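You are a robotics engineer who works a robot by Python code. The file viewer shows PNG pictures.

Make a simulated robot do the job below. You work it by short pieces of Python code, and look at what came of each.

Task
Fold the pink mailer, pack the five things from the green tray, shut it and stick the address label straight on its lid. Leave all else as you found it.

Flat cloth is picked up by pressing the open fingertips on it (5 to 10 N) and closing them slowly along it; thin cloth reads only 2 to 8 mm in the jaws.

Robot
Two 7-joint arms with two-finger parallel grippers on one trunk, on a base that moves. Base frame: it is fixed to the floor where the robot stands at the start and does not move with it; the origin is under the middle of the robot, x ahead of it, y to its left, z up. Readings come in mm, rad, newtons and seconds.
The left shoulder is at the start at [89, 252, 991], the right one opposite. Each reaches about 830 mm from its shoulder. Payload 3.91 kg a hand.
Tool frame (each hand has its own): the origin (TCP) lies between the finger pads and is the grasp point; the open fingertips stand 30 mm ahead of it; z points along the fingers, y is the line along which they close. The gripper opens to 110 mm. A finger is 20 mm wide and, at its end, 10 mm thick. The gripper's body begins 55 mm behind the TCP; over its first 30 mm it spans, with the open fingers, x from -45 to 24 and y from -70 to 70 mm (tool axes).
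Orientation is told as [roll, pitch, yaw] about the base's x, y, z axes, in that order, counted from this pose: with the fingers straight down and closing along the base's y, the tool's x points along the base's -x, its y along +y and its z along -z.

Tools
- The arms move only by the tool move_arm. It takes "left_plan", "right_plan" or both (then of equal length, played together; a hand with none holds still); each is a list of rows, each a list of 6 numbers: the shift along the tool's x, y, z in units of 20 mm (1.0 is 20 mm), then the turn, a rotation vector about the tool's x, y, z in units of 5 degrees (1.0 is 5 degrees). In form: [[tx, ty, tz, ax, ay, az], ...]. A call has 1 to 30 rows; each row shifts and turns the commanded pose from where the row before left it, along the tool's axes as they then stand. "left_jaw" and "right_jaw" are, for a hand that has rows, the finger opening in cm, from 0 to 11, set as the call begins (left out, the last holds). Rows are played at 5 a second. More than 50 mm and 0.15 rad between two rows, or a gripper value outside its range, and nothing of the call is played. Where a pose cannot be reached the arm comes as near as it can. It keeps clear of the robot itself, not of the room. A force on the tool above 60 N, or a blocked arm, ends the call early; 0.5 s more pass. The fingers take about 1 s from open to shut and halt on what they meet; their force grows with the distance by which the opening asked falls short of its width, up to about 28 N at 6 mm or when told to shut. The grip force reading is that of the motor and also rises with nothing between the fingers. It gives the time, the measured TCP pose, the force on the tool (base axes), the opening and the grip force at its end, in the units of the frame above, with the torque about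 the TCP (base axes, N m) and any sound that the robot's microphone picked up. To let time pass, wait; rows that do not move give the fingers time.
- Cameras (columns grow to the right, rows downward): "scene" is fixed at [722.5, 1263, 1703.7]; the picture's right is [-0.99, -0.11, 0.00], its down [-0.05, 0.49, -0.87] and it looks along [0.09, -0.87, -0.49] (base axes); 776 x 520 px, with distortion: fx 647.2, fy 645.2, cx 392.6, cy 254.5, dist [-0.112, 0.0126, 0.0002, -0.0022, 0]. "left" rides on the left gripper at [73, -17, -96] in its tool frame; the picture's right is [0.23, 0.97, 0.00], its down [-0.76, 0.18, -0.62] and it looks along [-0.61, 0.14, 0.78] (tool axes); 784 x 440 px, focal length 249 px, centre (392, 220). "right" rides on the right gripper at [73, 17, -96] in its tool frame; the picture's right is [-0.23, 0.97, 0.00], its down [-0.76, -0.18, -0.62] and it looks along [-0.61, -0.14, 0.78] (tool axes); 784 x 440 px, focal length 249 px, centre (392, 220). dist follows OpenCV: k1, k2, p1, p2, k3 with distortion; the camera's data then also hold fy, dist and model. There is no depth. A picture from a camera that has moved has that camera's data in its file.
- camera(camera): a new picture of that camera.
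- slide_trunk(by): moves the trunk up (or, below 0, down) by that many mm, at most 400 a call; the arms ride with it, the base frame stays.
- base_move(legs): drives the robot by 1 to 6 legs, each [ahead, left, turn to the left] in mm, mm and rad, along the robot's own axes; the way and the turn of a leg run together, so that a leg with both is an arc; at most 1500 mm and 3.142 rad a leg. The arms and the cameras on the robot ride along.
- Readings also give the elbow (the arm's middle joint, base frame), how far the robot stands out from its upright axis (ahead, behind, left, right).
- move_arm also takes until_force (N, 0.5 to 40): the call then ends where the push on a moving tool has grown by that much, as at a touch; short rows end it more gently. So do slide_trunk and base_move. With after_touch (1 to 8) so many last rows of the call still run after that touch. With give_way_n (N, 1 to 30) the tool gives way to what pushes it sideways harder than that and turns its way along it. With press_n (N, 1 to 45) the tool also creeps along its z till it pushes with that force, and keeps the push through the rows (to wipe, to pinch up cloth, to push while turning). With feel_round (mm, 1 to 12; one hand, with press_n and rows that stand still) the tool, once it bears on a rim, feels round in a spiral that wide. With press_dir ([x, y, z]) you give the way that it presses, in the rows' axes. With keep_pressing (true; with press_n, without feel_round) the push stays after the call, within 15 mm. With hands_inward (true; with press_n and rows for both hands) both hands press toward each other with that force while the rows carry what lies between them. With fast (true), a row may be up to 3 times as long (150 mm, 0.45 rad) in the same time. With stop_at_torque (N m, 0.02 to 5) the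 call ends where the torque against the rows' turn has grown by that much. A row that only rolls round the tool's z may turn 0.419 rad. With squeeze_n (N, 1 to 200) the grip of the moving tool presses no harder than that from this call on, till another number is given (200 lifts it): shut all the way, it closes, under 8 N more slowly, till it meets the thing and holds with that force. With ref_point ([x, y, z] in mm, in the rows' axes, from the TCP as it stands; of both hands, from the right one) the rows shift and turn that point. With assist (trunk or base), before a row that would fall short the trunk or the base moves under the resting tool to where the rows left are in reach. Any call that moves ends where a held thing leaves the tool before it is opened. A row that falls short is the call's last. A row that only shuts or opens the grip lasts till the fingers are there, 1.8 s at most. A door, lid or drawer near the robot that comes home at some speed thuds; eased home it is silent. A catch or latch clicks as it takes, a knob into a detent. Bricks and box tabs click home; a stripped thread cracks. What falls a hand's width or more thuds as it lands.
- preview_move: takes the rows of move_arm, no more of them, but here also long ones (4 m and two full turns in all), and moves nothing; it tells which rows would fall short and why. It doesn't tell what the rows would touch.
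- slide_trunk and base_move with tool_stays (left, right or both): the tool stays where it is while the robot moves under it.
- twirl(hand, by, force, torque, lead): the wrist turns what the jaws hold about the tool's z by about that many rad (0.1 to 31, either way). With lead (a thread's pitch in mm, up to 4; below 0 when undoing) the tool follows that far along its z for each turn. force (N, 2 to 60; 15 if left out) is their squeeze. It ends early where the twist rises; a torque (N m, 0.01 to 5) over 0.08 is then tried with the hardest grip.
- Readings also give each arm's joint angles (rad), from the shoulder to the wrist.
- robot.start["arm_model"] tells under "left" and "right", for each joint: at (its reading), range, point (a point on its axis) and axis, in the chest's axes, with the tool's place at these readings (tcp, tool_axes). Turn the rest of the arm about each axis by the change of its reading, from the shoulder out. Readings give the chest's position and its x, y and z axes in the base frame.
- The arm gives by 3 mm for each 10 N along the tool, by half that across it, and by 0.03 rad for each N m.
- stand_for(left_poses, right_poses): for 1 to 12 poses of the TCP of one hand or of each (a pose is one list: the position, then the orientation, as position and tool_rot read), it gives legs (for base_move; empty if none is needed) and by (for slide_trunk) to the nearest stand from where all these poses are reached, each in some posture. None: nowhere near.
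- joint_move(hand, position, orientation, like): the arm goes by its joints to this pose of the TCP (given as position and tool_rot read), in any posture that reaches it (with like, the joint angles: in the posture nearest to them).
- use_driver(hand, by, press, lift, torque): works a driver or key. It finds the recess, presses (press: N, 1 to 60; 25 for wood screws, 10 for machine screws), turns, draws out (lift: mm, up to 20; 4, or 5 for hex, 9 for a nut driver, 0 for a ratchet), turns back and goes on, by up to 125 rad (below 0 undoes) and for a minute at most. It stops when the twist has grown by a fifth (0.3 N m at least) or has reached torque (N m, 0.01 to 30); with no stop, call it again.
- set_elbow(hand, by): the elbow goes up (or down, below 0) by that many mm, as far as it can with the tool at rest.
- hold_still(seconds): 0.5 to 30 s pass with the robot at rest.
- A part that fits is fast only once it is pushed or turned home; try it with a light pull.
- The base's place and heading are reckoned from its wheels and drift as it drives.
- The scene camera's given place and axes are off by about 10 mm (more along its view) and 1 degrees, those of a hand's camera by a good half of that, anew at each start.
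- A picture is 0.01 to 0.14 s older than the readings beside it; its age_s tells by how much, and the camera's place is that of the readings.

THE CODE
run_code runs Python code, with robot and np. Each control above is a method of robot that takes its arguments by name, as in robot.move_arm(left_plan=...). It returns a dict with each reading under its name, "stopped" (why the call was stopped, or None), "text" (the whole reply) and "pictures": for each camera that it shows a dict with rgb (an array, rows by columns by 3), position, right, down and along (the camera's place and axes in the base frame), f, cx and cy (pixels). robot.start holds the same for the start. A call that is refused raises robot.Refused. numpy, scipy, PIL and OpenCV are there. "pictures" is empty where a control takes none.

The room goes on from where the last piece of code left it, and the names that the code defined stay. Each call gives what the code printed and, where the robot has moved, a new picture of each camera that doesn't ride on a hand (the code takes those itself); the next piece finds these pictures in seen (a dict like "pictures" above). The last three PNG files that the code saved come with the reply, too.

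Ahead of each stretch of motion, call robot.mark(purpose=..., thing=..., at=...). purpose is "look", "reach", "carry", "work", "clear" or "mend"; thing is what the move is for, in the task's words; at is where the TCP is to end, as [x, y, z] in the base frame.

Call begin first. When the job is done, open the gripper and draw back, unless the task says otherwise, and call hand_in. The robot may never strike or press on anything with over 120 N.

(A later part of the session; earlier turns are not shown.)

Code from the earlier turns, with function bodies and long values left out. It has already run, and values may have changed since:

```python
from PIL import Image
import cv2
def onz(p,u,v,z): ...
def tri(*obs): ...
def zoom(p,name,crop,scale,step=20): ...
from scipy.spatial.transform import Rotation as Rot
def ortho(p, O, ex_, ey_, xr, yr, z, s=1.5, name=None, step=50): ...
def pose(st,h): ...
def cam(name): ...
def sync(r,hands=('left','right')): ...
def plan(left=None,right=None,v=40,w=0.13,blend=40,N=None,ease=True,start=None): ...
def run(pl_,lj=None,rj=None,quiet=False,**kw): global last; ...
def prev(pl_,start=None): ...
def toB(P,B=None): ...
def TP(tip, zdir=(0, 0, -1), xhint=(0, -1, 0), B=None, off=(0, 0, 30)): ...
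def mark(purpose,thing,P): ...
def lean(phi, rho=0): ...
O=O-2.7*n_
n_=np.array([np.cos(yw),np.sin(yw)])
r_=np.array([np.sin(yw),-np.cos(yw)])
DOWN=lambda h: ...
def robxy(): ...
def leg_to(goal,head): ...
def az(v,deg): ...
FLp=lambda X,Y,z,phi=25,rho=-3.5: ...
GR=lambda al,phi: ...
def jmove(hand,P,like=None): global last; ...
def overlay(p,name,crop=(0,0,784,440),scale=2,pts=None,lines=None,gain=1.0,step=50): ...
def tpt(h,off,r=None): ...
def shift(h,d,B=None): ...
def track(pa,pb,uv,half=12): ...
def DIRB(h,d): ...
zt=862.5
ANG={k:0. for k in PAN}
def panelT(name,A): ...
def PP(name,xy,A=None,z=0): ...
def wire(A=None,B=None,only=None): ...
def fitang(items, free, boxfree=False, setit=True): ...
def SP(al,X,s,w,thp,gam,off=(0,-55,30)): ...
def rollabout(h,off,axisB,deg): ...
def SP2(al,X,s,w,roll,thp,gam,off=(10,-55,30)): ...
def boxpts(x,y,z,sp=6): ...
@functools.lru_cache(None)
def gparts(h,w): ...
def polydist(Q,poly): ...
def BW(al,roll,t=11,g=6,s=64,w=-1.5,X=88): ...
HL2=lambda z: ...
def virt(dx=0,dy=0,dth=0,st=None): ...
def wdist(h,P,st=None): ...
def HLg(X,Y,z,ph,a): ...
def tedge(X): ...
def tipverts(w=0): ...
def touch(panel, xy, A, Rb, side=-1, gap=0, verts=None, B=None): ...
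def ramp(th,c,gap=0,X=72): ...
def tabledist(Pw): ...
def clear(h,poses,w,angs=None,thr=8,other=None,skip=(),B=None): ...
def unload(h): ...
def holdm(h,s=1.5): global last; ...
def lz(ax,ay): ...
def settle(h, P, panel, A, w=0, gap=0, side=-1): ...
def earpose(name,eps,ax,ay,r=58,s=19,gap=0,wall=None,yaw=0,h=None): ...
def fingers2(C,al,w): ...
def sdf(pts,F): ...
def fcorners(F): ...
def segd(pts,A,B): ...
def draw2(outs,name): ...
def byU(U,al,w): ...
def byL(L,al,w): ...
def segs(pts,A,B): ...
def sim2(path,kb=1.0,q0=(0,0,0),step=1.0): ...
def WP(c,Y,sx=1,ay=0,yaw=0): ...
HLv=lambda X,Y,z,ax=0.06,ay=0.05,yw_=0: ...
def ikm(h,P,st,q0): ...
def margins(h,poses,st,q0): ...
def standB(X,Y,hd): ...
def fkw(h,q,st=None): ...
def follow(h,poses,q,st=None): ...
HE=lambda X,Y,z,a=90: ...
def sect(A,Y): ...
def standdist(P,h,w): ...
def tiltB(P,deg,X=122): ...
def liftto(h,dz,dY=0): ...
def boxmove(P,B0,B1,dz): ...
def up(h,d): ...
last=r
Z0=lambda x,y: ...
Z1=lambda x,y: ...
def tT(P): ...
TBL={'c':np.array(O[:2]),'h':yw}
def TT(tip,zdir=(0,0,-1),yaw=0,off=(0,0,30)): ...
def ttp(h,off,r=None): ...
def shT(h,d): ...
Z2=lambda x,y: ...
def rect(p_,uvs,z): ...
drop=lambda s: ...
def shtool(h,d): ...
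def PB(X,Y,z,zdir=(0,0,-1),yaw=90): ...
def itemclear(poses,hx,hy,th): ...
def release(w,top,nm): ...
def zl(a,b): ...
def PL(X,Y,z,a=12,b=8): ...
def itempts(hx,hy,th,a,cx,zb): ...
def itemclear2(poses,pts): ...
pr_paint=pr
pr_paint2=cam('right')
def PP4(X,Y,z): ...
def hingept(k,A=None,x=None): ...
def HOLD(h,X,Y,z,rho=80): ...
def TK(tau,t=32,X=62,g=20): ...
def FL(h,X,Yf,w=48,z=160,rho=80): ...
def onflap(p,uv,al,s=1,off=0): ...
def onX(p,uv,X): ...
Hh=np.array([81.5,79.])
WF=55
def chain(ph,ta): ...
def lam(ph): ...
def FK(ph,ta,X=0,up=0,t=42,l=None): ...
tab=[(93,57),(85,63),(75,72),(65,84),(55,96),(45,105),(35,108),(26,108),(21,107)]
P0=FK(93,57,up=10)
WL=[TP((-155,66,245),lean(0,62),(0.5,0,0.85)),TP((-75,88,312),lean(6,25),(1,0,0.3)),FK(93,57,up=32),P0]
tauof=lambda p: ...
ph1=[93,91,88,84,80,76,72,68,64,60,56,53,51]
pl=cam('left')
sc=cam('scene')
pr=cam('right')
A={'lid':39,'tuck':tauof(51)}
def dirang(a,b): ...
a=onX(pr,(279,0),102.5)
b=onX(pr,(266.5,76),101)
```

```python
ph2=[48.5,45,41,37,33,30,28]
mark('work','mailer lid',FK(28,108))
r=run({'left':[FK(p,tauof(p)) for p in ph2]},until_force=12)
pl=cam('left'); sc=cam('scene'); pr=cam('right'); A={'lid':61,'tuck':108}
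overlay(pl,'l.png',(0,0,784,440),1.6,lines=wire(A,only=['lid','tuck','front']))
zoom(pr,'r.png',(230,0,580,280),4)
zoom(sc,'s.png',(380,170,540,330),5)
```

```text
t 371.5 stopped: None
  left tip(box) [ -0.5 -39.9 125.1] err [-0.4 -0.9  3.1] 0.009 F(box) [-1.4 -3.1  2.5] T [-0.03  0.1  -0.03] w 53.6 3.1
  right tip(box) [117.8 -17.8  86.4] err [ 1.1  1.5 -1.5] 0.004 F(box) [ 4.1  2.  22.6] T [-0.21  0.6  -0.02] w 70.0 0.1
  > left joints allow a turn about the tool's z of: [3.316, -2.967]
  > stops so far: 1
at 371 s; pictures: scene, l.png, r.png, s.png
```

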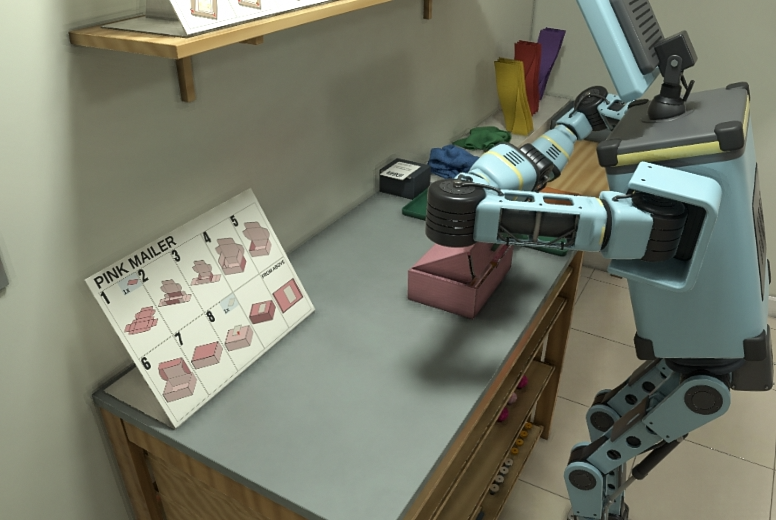

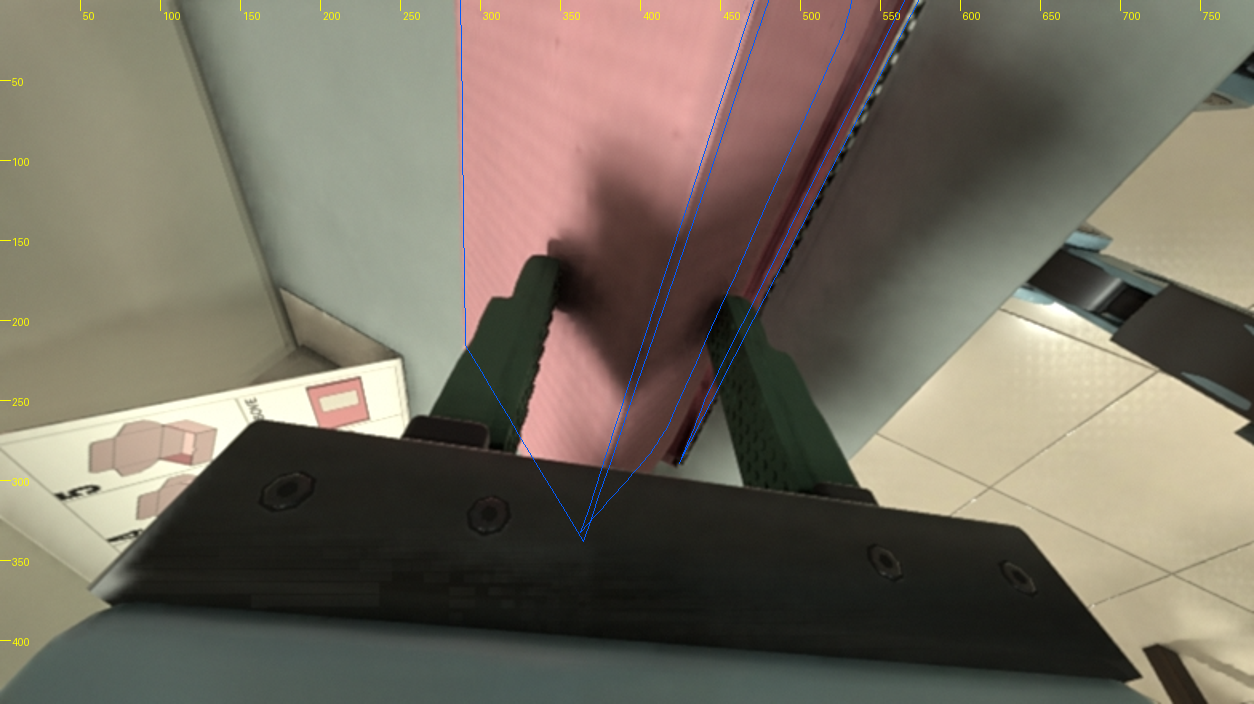

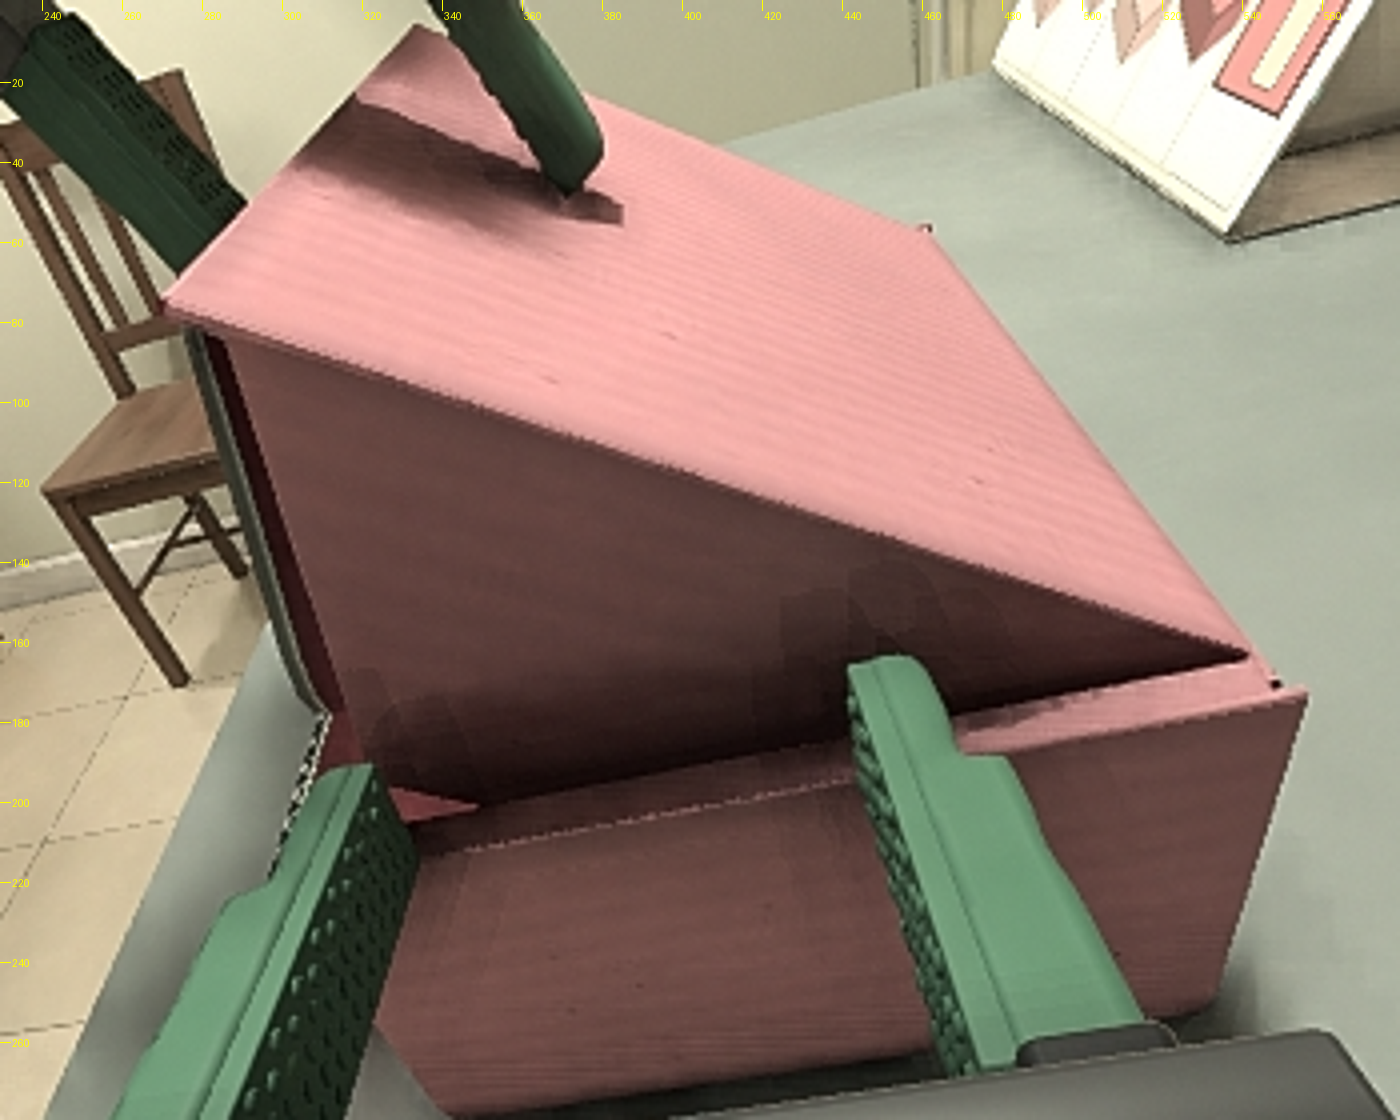

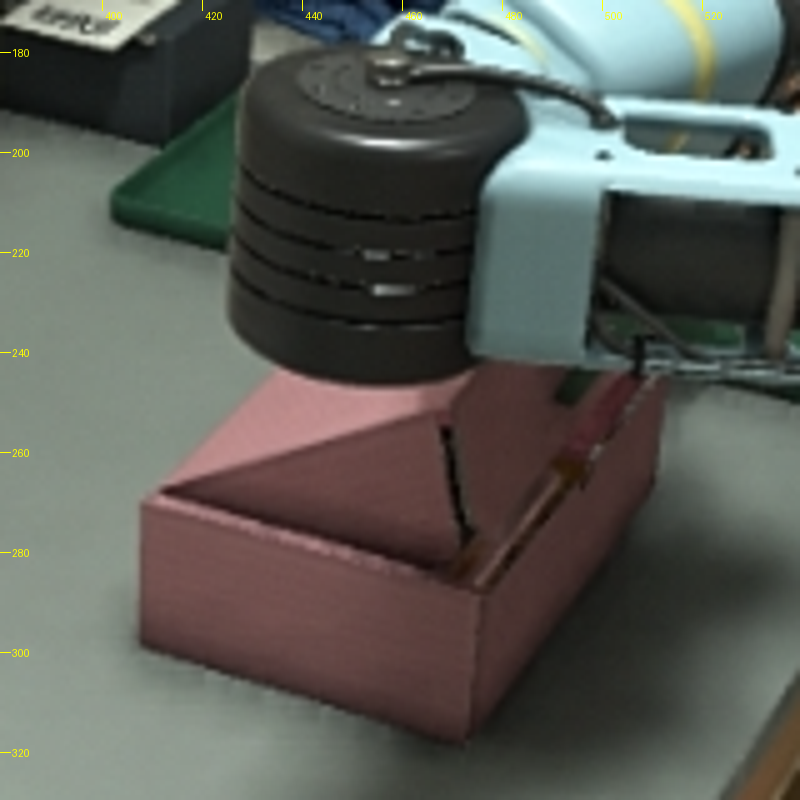

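```python
a=onX(pr,(541,162),111); b=onX(pr,(271,74),111); print('lid',a.round(1),b.round(1),dirang(a,b))
a=onX(pr,(276,83),103); b=onX(pr,(299,162),101.5); c=onX(pr,(309,177),88); print('tuck',a.round(1),b.round(1),c.round(1),dirang(a,b))
for uv in [(310,180),(297,217)]: print('front wall top',toB(onz(pr,*uv,zt+77)).round(1))
print(tpt('left',(0,WF/2,30)),tpt('left',(0,WF/2+10,30)),tpt('left',(0,-WF/2,30)))
```

```text
lid [111.   79.7  80.2] [111.  -51.1 159.4] 31.18414756414706
tuck [103.  -54.6 153.6] [101.5 -66.4 108.5] [ 88.  -72.8  87.4] -75.38919110579863
front wall top [ 76.5 -79.6  77. ]
front wall top [117.1 -80.5  77. ]
[ -0.5112 -64.9534 113.6797] [ -0.5137 -74.0473 109.5201] [ -0.4974 -14.9374 136.5575]
at 371 s; pictures: none, as the robot has not moved
```

```python
def RK(ph,s,l,X=0):
    p=np.radians(ph); P=Hh+s*np.array([-np.cos(p),np.sin(p)])+1.5*np.array([np.sin(p),np.cos(p)])
    return TP((X,*P),lean(l),(1,0,0),off=(0,-WF/2,30))
seq=[FK(25,108.5),FK(22,108.5),FK(19.5,108),RK(18.5,116,28),RK(17,122,21),RK(14.5,128,14),RK(11,133,8),RK(7,135,5),RK(3,135,5)]
prev({'left':seq+[RK(-5,135,5)]})
mark('work','mailer lid',RK(-1,135,5))
r=run({'left':seq},until_force=12)
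pr=cam('right'); zoom(pr,'r.png',(230,0,580,280),4); sc=cam('scene'); zoom(sc,'s.png',(380,170,540,330),5)
print(tpt('left',(0,-WF/2,30)))
```

```text
10 rows: every row is in reach
t 373.6 stopped: stopped in row 6 (left hand): the held thing left the tool; the commanded pose is now the measured one
  left tip(box) [  0.1 -57.4 108.8] err [0. 0. 0.] 0.0 F(box) [ 0.1  0.8 -0.5] T [0.01 0.03 0.04] w 52.5 0.0
  right tip(box) [117.8 -17.8  86.4] err [ 1.1  1.5 -1.5] 0.004 F(box) [ 4.9  0.1 22.6] T [-0.21  0.6  -0.05] w 70.0 0.0
  > left joints allow a turn about the tool's z of: [3.491, -2.967]
  > stops so far: 1
  > stopped in row 6 (left hand): the held thing left the tool; the commanded pose is now the measured one
[  0.0221 -32.2766 119.8715]
at 374 s; pictures: scene, r.png, s.png
```

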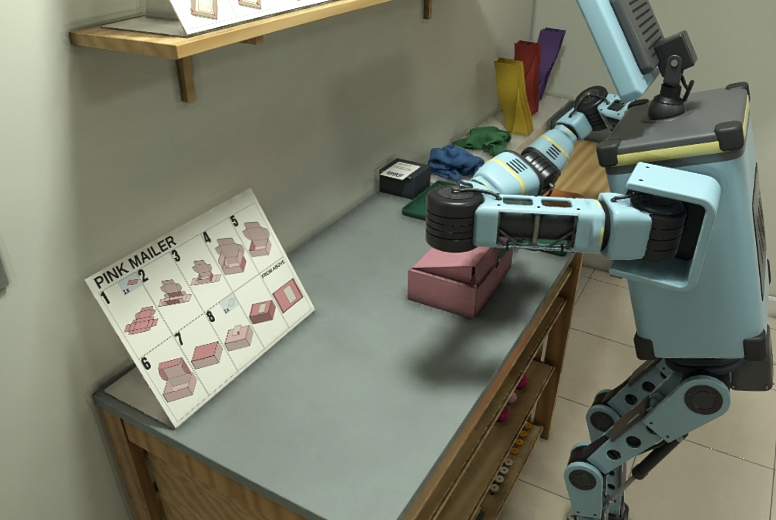

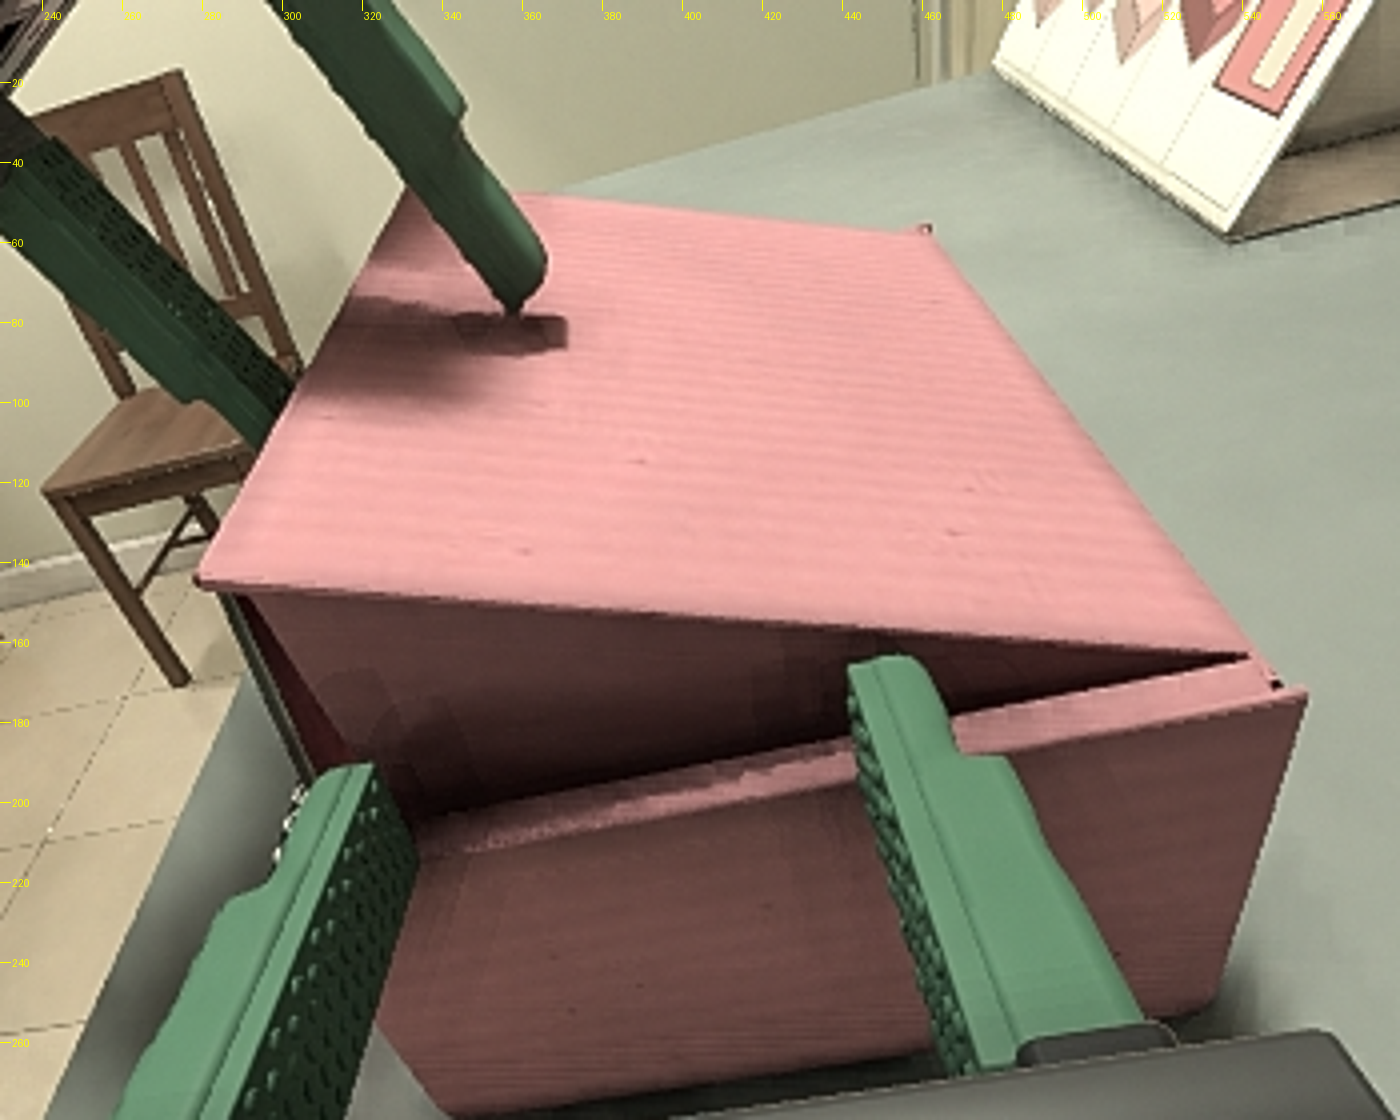

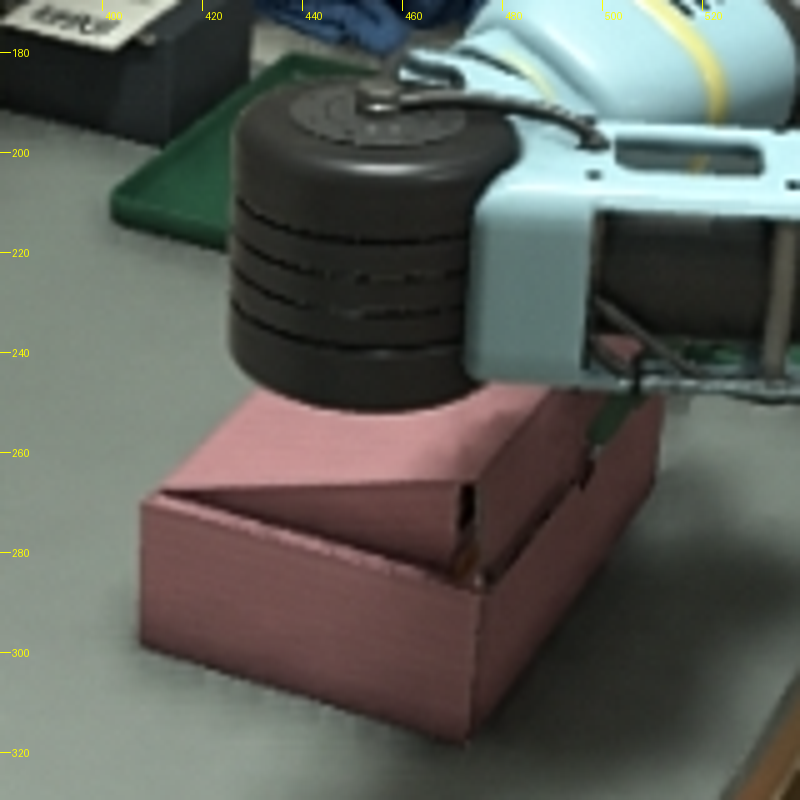

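```python
mark('work','mailer lid',RK(-1,135,5))
pl_=plan(left=[RK(17,125,19),RK(14.5,130,13),RK(11,133,8),RK(7,135,5),RK(4,135,5)],v=10,w=0.1,blend=2,ease=False)
r=run(pl_,until_force=12,quiet=True); print(r['stopped'],tpt('left',(0,-WF/2,30)))
if not r['stopped']:
    r=run(plan(left=[RK(-5,135,5)],v=4,ease=False),until_force=7)
pr=cam('right'); zoom(pr,'r.png',(230,0,580,280),4); sc=cam('scene'); zoom(sc,'s.png',(380,170,540,330),5)
print(tpt('left',(0,-WF/2,30)))
pl=cam('left'); Image.fromarray(pl['rgb']).resize((1176,660),Image.BICUBIC).save('l.png')
```

```text
None [ -0.442  -52.1599  90.5933]
t 377.2 stopped: stopped in row 6 (left hand): the force on the tool changed by as much as was asked; the commanded pose now lies on the row's line, as far along as the tool got
  left tip(box) [ -0.  -80.   71.1] err [0. 0. 0.] 0.0 F(box) [-1.6 -0.6  1.2] T [0.05 0.01 0.04] w 52.5 0.0
  right tip(box) [117.7 -17.9  86.4] err [ 1.   1.4 -1.5] 0.004 F(box) [ 3.7  1.1 22.2] T [-0.18  0.56 -0.04] w 70.0 0.1
  > left joints allow a turn about the tool's z of: [3.142, -2.967]
  > stops so far: 1
  > stopped in row 6 (left hand): the force on the tool changed by as much as was asked; the commanded pose now lies on the row's line, as far along as the tool got
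[ -0.0189 -52.6005  73.6233]
at 377 s; pictures: scene, r.png, s.png, l.png
```

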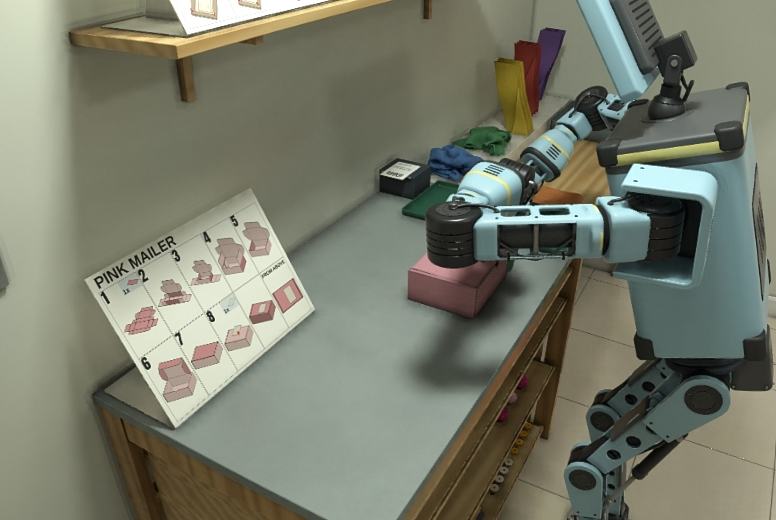

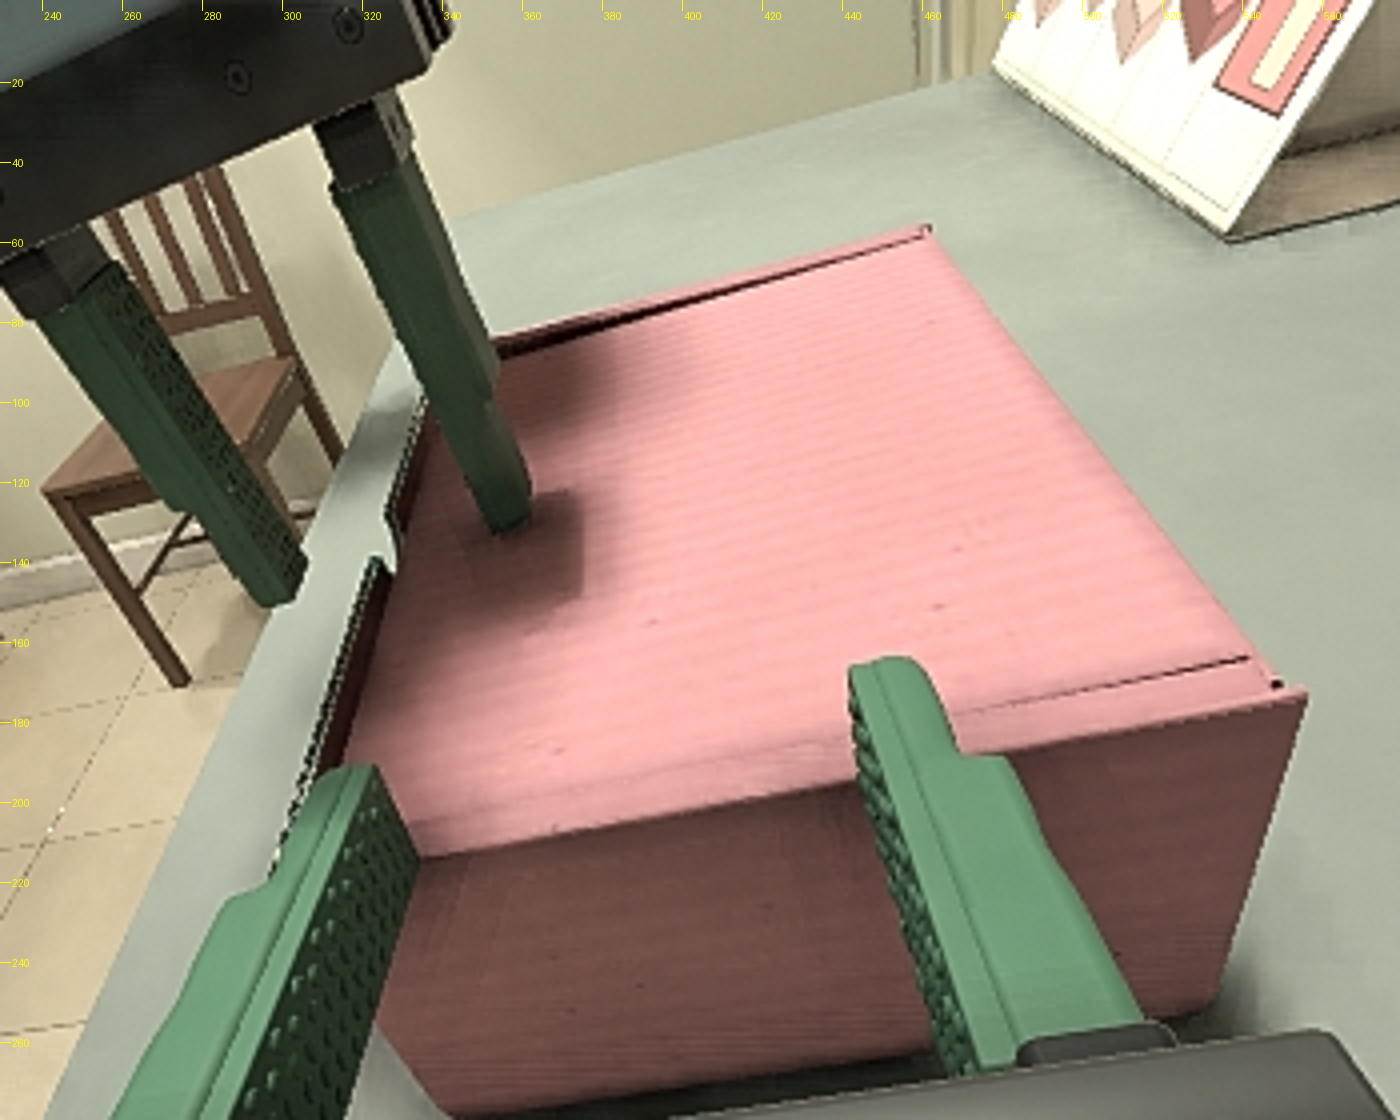

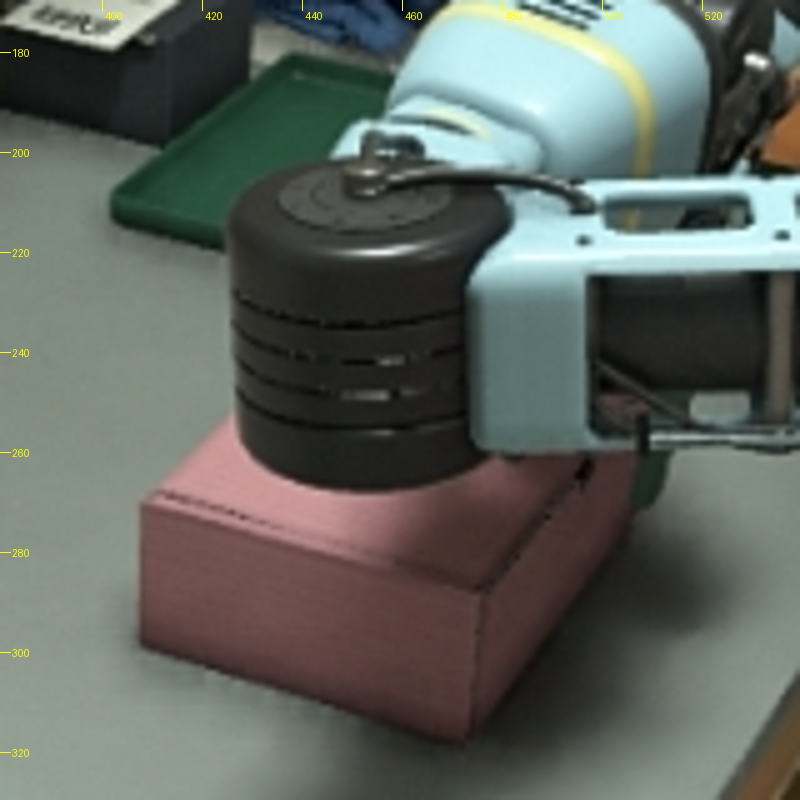

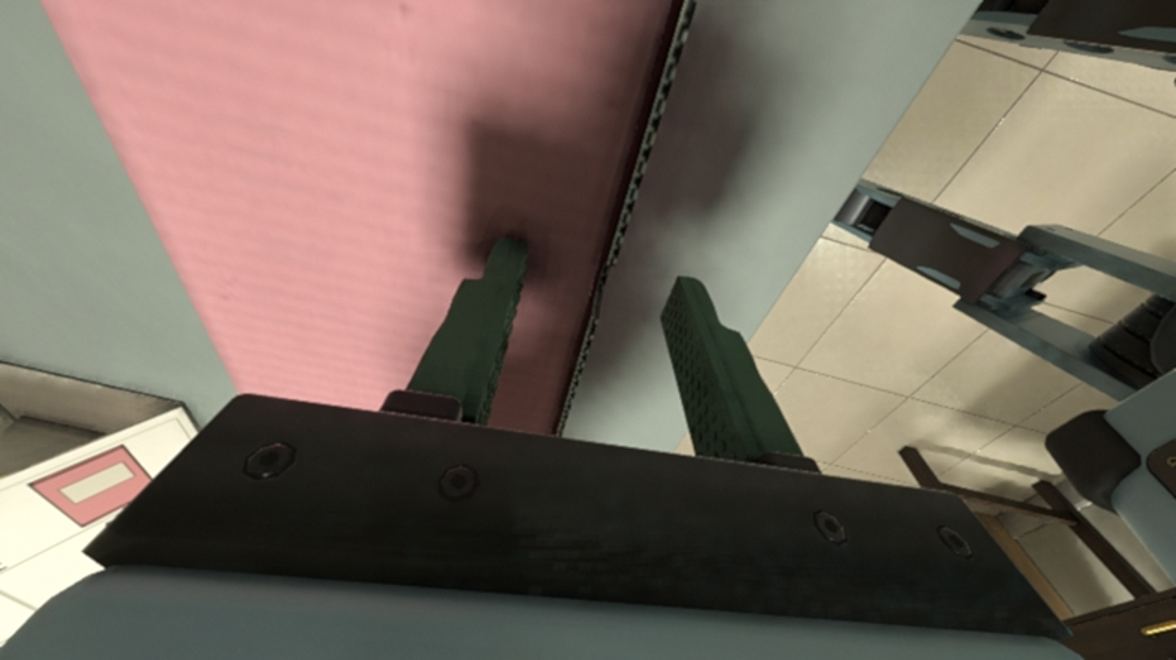

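```python
ANG.update(lid=93,tuck=84)
zoom(pr_paint,'z1.png',(0,90,300,300),4.5)
zoom(pr_paint2,'z2.png',(0,140,280,340),4.5)
zoom(pl,'z3.png',(0,230,170,440),6,step=10)
```

```text
at 377 s; pictures: z1.png, z2.png, z3.png
```

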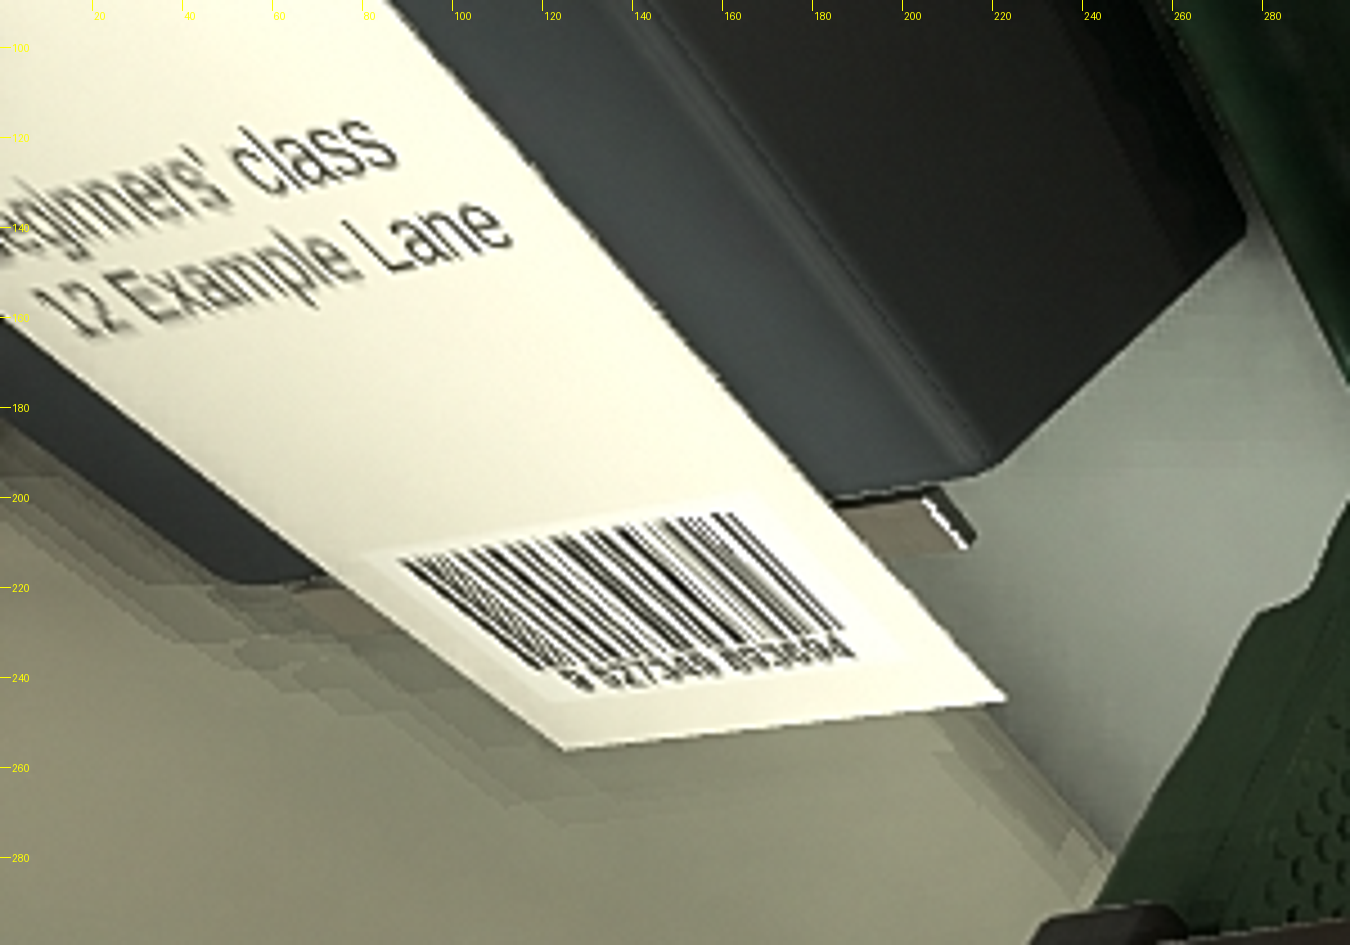

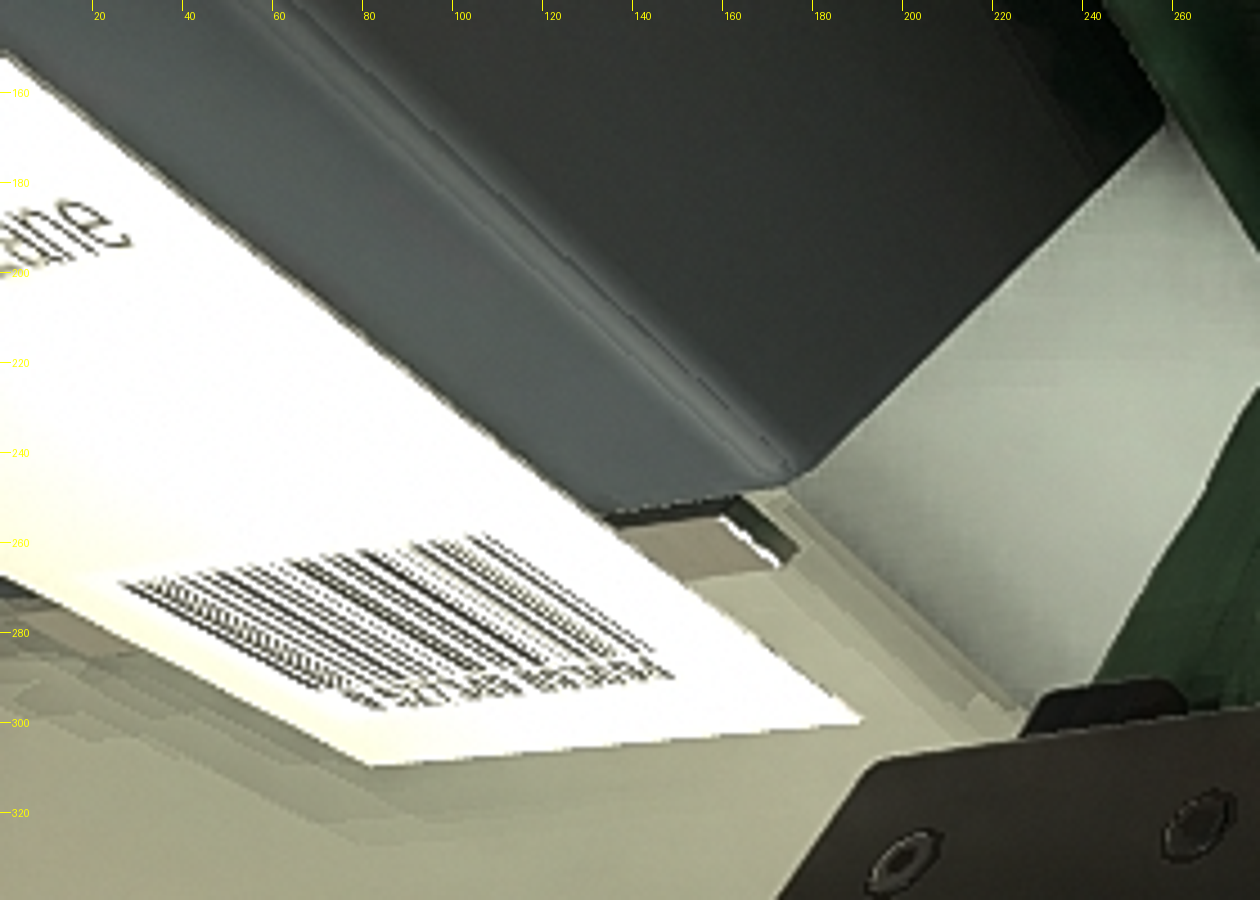

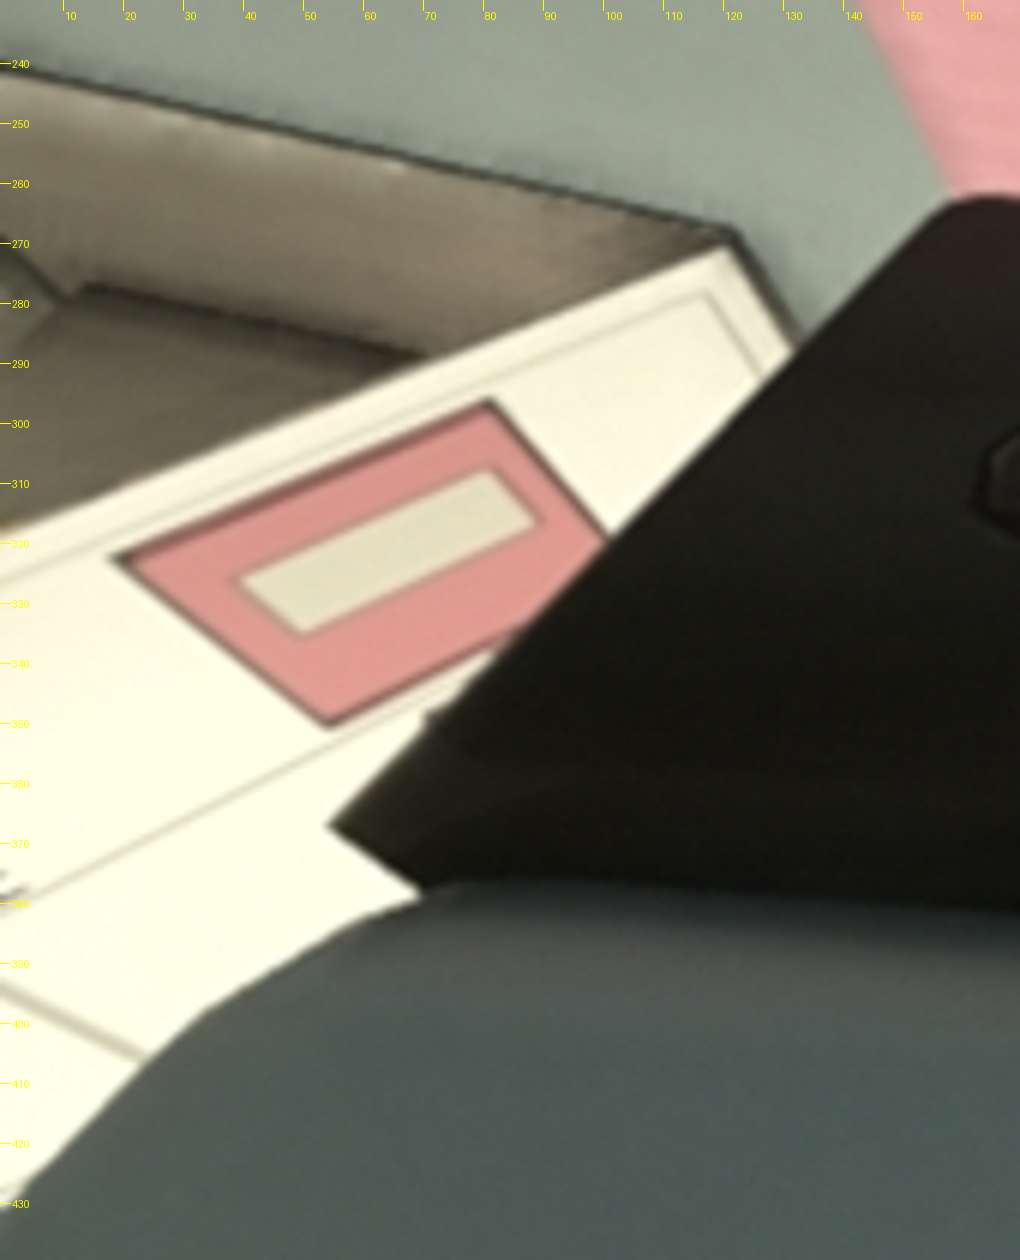

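```python
def xline(a,b,c,d):
    l1=np.cross([*a,1],[*b,1]); l2=np.cross([*c,1],[*d,1]); p=np.cross(l1,l2); return p[:2]/p[2]
BL=xline((81,296),(100.5,319),(54,350.5),(85,334)); print(BL)
Hm=cv2.getPerspectiveTransform(np.float32([(81,296.3),(18.5,322.3),(54,350.3),BL]),np.float32([(111,-77),(111,77),(-111,77),(-111,-77)]))
print(cv2.perspectiveTransform(np.float32([[(81,307),(37.5,326),(50,336),(90,316)]]),Hm).round(0))
# whole sheet from the scene camera
sc=cam('scene'); src=np.float32([(85,279),(250,189),(315,311),(175,428)]); Hs=cv2.getPerspectiveTransform(src,np.float32([(0,0),(1400,0),(1400,990),(0,990)]))
Image.fromarray(cv2.warpPerspective(np.asarray(sc['rgb']).astype(np.uint8),Hs,(1400,990),flags=cv2.INTER_CUBIC)).save('s.png')
for nm,a_,b_ in [('free near',(223,244.5),(191,299.5)),('free far',(125,256),(82,309.8)),('bar near out',(214.3,211.3),(173,265.5)),('bar near in',(204.5,200.5),(159.5,254.5)),('block corner',(217,193),(175,244)),('block foot',(276.5,141),(258.5,166)),('Lane e',(112,143),(27.5,193))]:
    P_,e=tri((pr_paint,*a_),(pr_paint2,*b_)); print(nm,tT(P_),np.round(e,1))
ortho(pr_paint,O,r_,n_,(350,520),(470,630),zt+79.5,s=6,name='o1.png',step=10)
import glob; print(sorted(glob.glob('*.png')))
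```

```text
[104.4433 323.6511]
[[[ 54. -57.]
  [ 56.  56.]
  [-24.  55.]
  [-20. -59.]]]
free near [369.1 508.9  78.5] [0.8 0.8]
free far [369.5 582.9  78.5] [0.8 0.8]
bar near out [391.3 498.6  77.5] [0.7 0.7]
bar near in [398.  499.4  77.1] [0.9 0.9]
block corner [399.1 493.9  73.2] [0.8 0.8]
block foot [399. 492.   6.] [0.7 0.7]
Lane e [432.8 519.4  77.7] [0.7 0.7]
['in.png', 'l.png', 'l0.png', 'l2.png', 'lr.png', 'o.png', 'o1.png', 'o2.png', 'r.png', 'r0.png', 'r1.png', 'r2.png', 's.png', 's0.png', 's2.png', 'sheet.png', 'sim.png', 'z1.png', 'z2.png', 'z3.png']
at 377 s; pictures: s.png, o1.png
```

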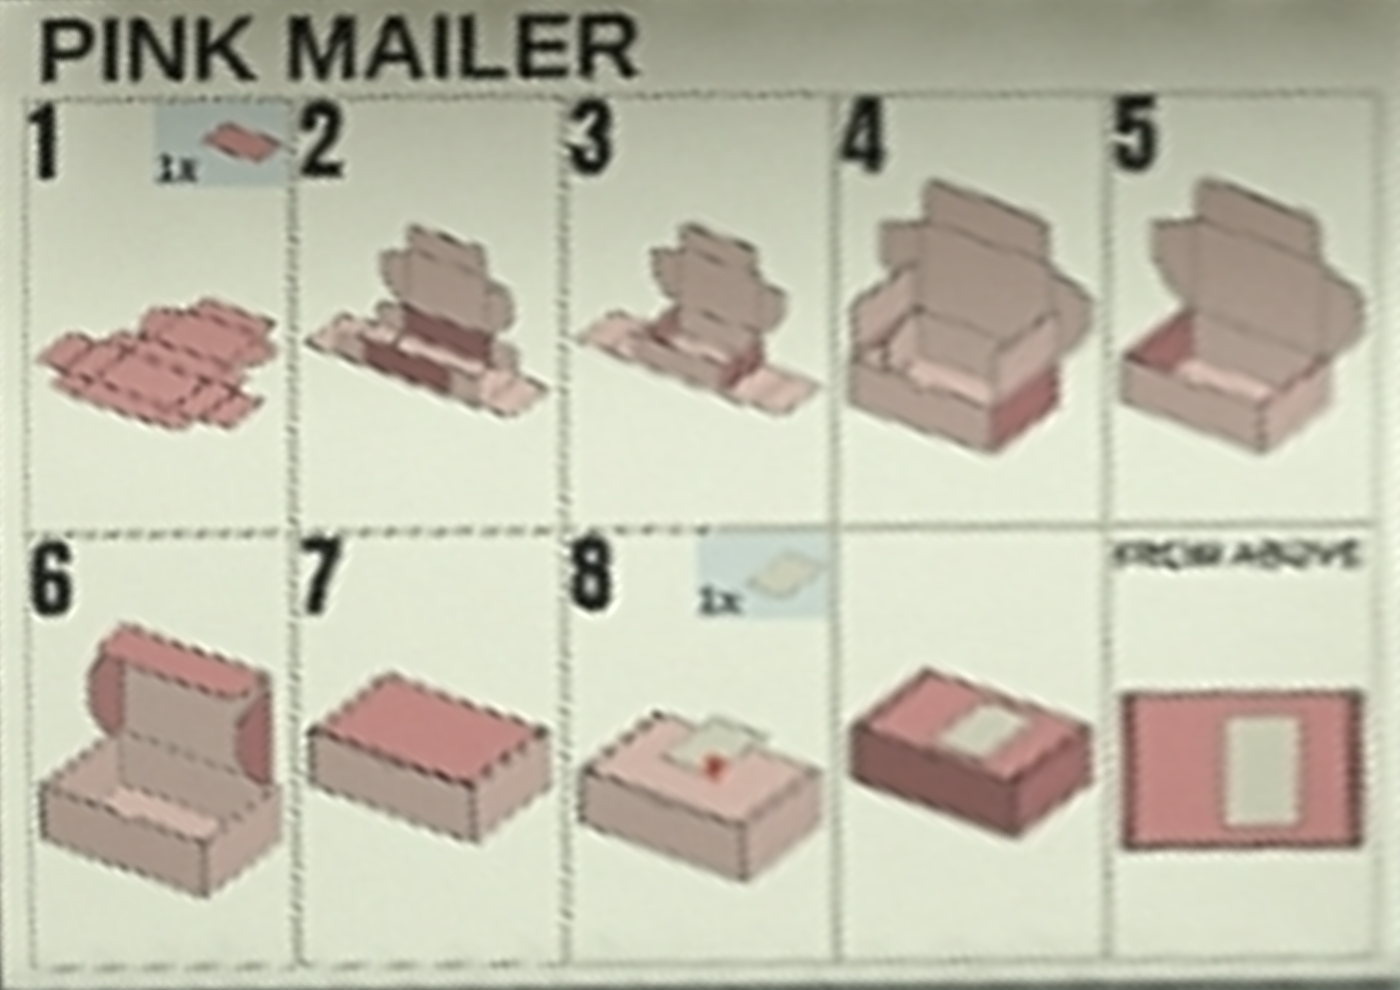

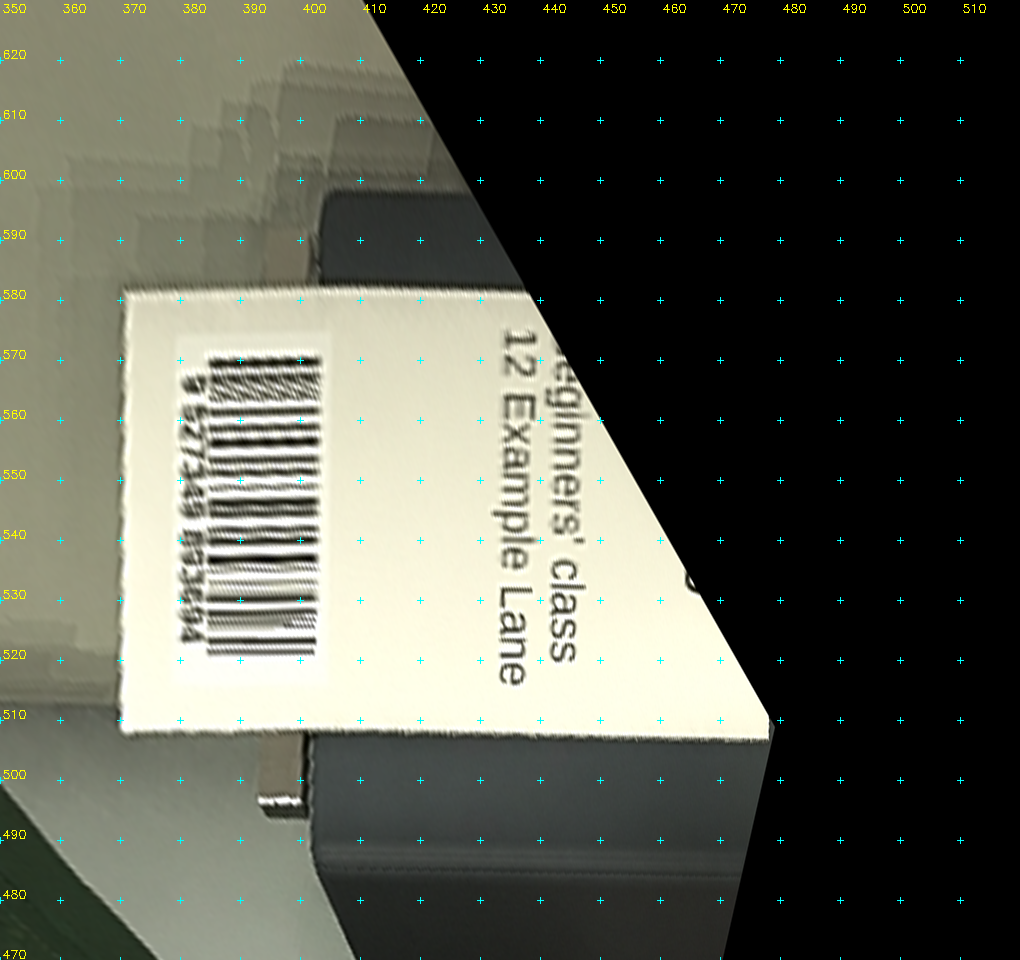

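```python
from scipy.spatial.transform import Slerp
def labframe(psi,beta,turn=0):
    p,b=np.radians(psi),np.radians(beta)
    el=np.array([np.cos(b),0,-np.sin(b)]); eb=np.array([0,1.,0]); n=np.array([np.sin(b),0,np.cos(b)])
    z=el*np.sin(p)+eb*np.cos(p); x=-(el*np.cos(p)-eb*np.sin(p))
    return [np.array(az(v,turn),float) for v in (z,x,el,n)]
HNG=np.array([399.,536,79.3]); PSI=45; MT=17
def GR(beta=40,back=0,hng=None,turn=-0.6):
    z,x,el,n=labframe(PSI,beta,turn); h=HNG if hng is None else np.array(hng,float)
    return TP(h-MT*el-back*z,z,x,B=TBL)
def viawrist(Pa,Pb,fs,lift=0):
    sl=Slerp([0,1],Rot.from_matrix([Pa[1],Pb[1]])); wa=Pa[0]-190*Pa[1][:,2]; wb=Pb[0]-190*Pb[1][:,2]; out=[]
    for f in fs:
        Rm=sl(f).as_matrix(); out.append((wa+(wb-wa)*f+[0,0,lift*np.sin(np.pi*f)]+190*Rm[:,2],Rm))
    return out
sync(last)
Pup=shift('right',(10,0,40)); Ppre=GR(back=55)
WR=[Pup]+viawrist(Pup,Ppre,(0.25,0.5,0.75),45)+[Ppre]
PLw=TP((-48,35,140),lean(0,35),(1,0,0))
WL=[shift('left',(0,0,30)),PLw]
pl_=plan(left=WL,right=WR,v=40,blend=25); prev(pl_)
print([wdist('right',P) for P in pl_['right'][::2]],wdist('right',GR()))
print([tT(P[0]+30*P[1][:,2]).round(0).tolist() for P in WR])
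print(np.round(follow('right',pl_['right']+[GR(),GR(60,hng=(440,536,160))],np.array(last['right_joint angles']))[::3],2))
prev({'right':pl_['right']+[GR(back=25),GR(),GR(50,hng=(415,536,120)),GR(60,hng=(440,536,165))]})
pf=plan(left=WL,right=WR,v=10,w=0.04,blend=25)
clear('right',pf['right'][3:],60,thr=15,other=('left',pf['left'][3:],30)); clear('left',pf['left'][15:],30,thr=12)
for k,pts in gparts('right',56).items():
    Q=np.array([tT(q) for q in (GR()[0]+pts[::7]@GR()[1].T)]); print(k,Q.min(0),Q.max(0))
```

```text
18 rows: every row is in reach
[432, 430, 444, 459, 480, 500, 525, 550, 579] 623
[[173.0, 172.0, 126.0], [172.0, 304.0, 115.0], [218.0, 412.0, 108.0], [288.0, 478.0, 105.0], [356.0, 498.0, 115.0]]
[[ 1.93  0.78 -2.2   1.86 -2.6  -0.6   0.67]
 [ 2.02  0.75 -2.14  1.84 -2.5  -0.24  0.72]
 [ 2.01  0.67 -2.03  1.74 -2.48  0.17  0.76]
 [ 2.02  0.55 -2.01  1.6  -2.49  0.53  0.84]
 [ 2.03  0.41 -2.05  1.42 -2.47  0.85  0.88]
 [ 2.02  0.25 -2.1   1.19 -2.42  1.14  0.9 ]
 [ 1.87  0.09 -2.13  0.69 -2.38  1.07  0.75]]
22 rows: every row is in reach
   right clear | n 53
   left clear | n 41
f+tip [389.5 514.7 111.7] [412.2 538.4 131.5]
f+ [352.8 467.7 119.5] [403.8 529.  174.9]
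f-tip [347.1 515.2  59.6] [368.  538.7  80.9]
f- [298.  468.3  65.8] [359.6 529.5 111.7]
body [257.7 411.5  63.3] [404.7 494.1 204.9]
wrist [197.8 315.  119.8] [343.6 450.5 253.3]
cam [257.  458.  179.1] [304.2 527.5 221.9]
at 377 s; pictures: scene
```

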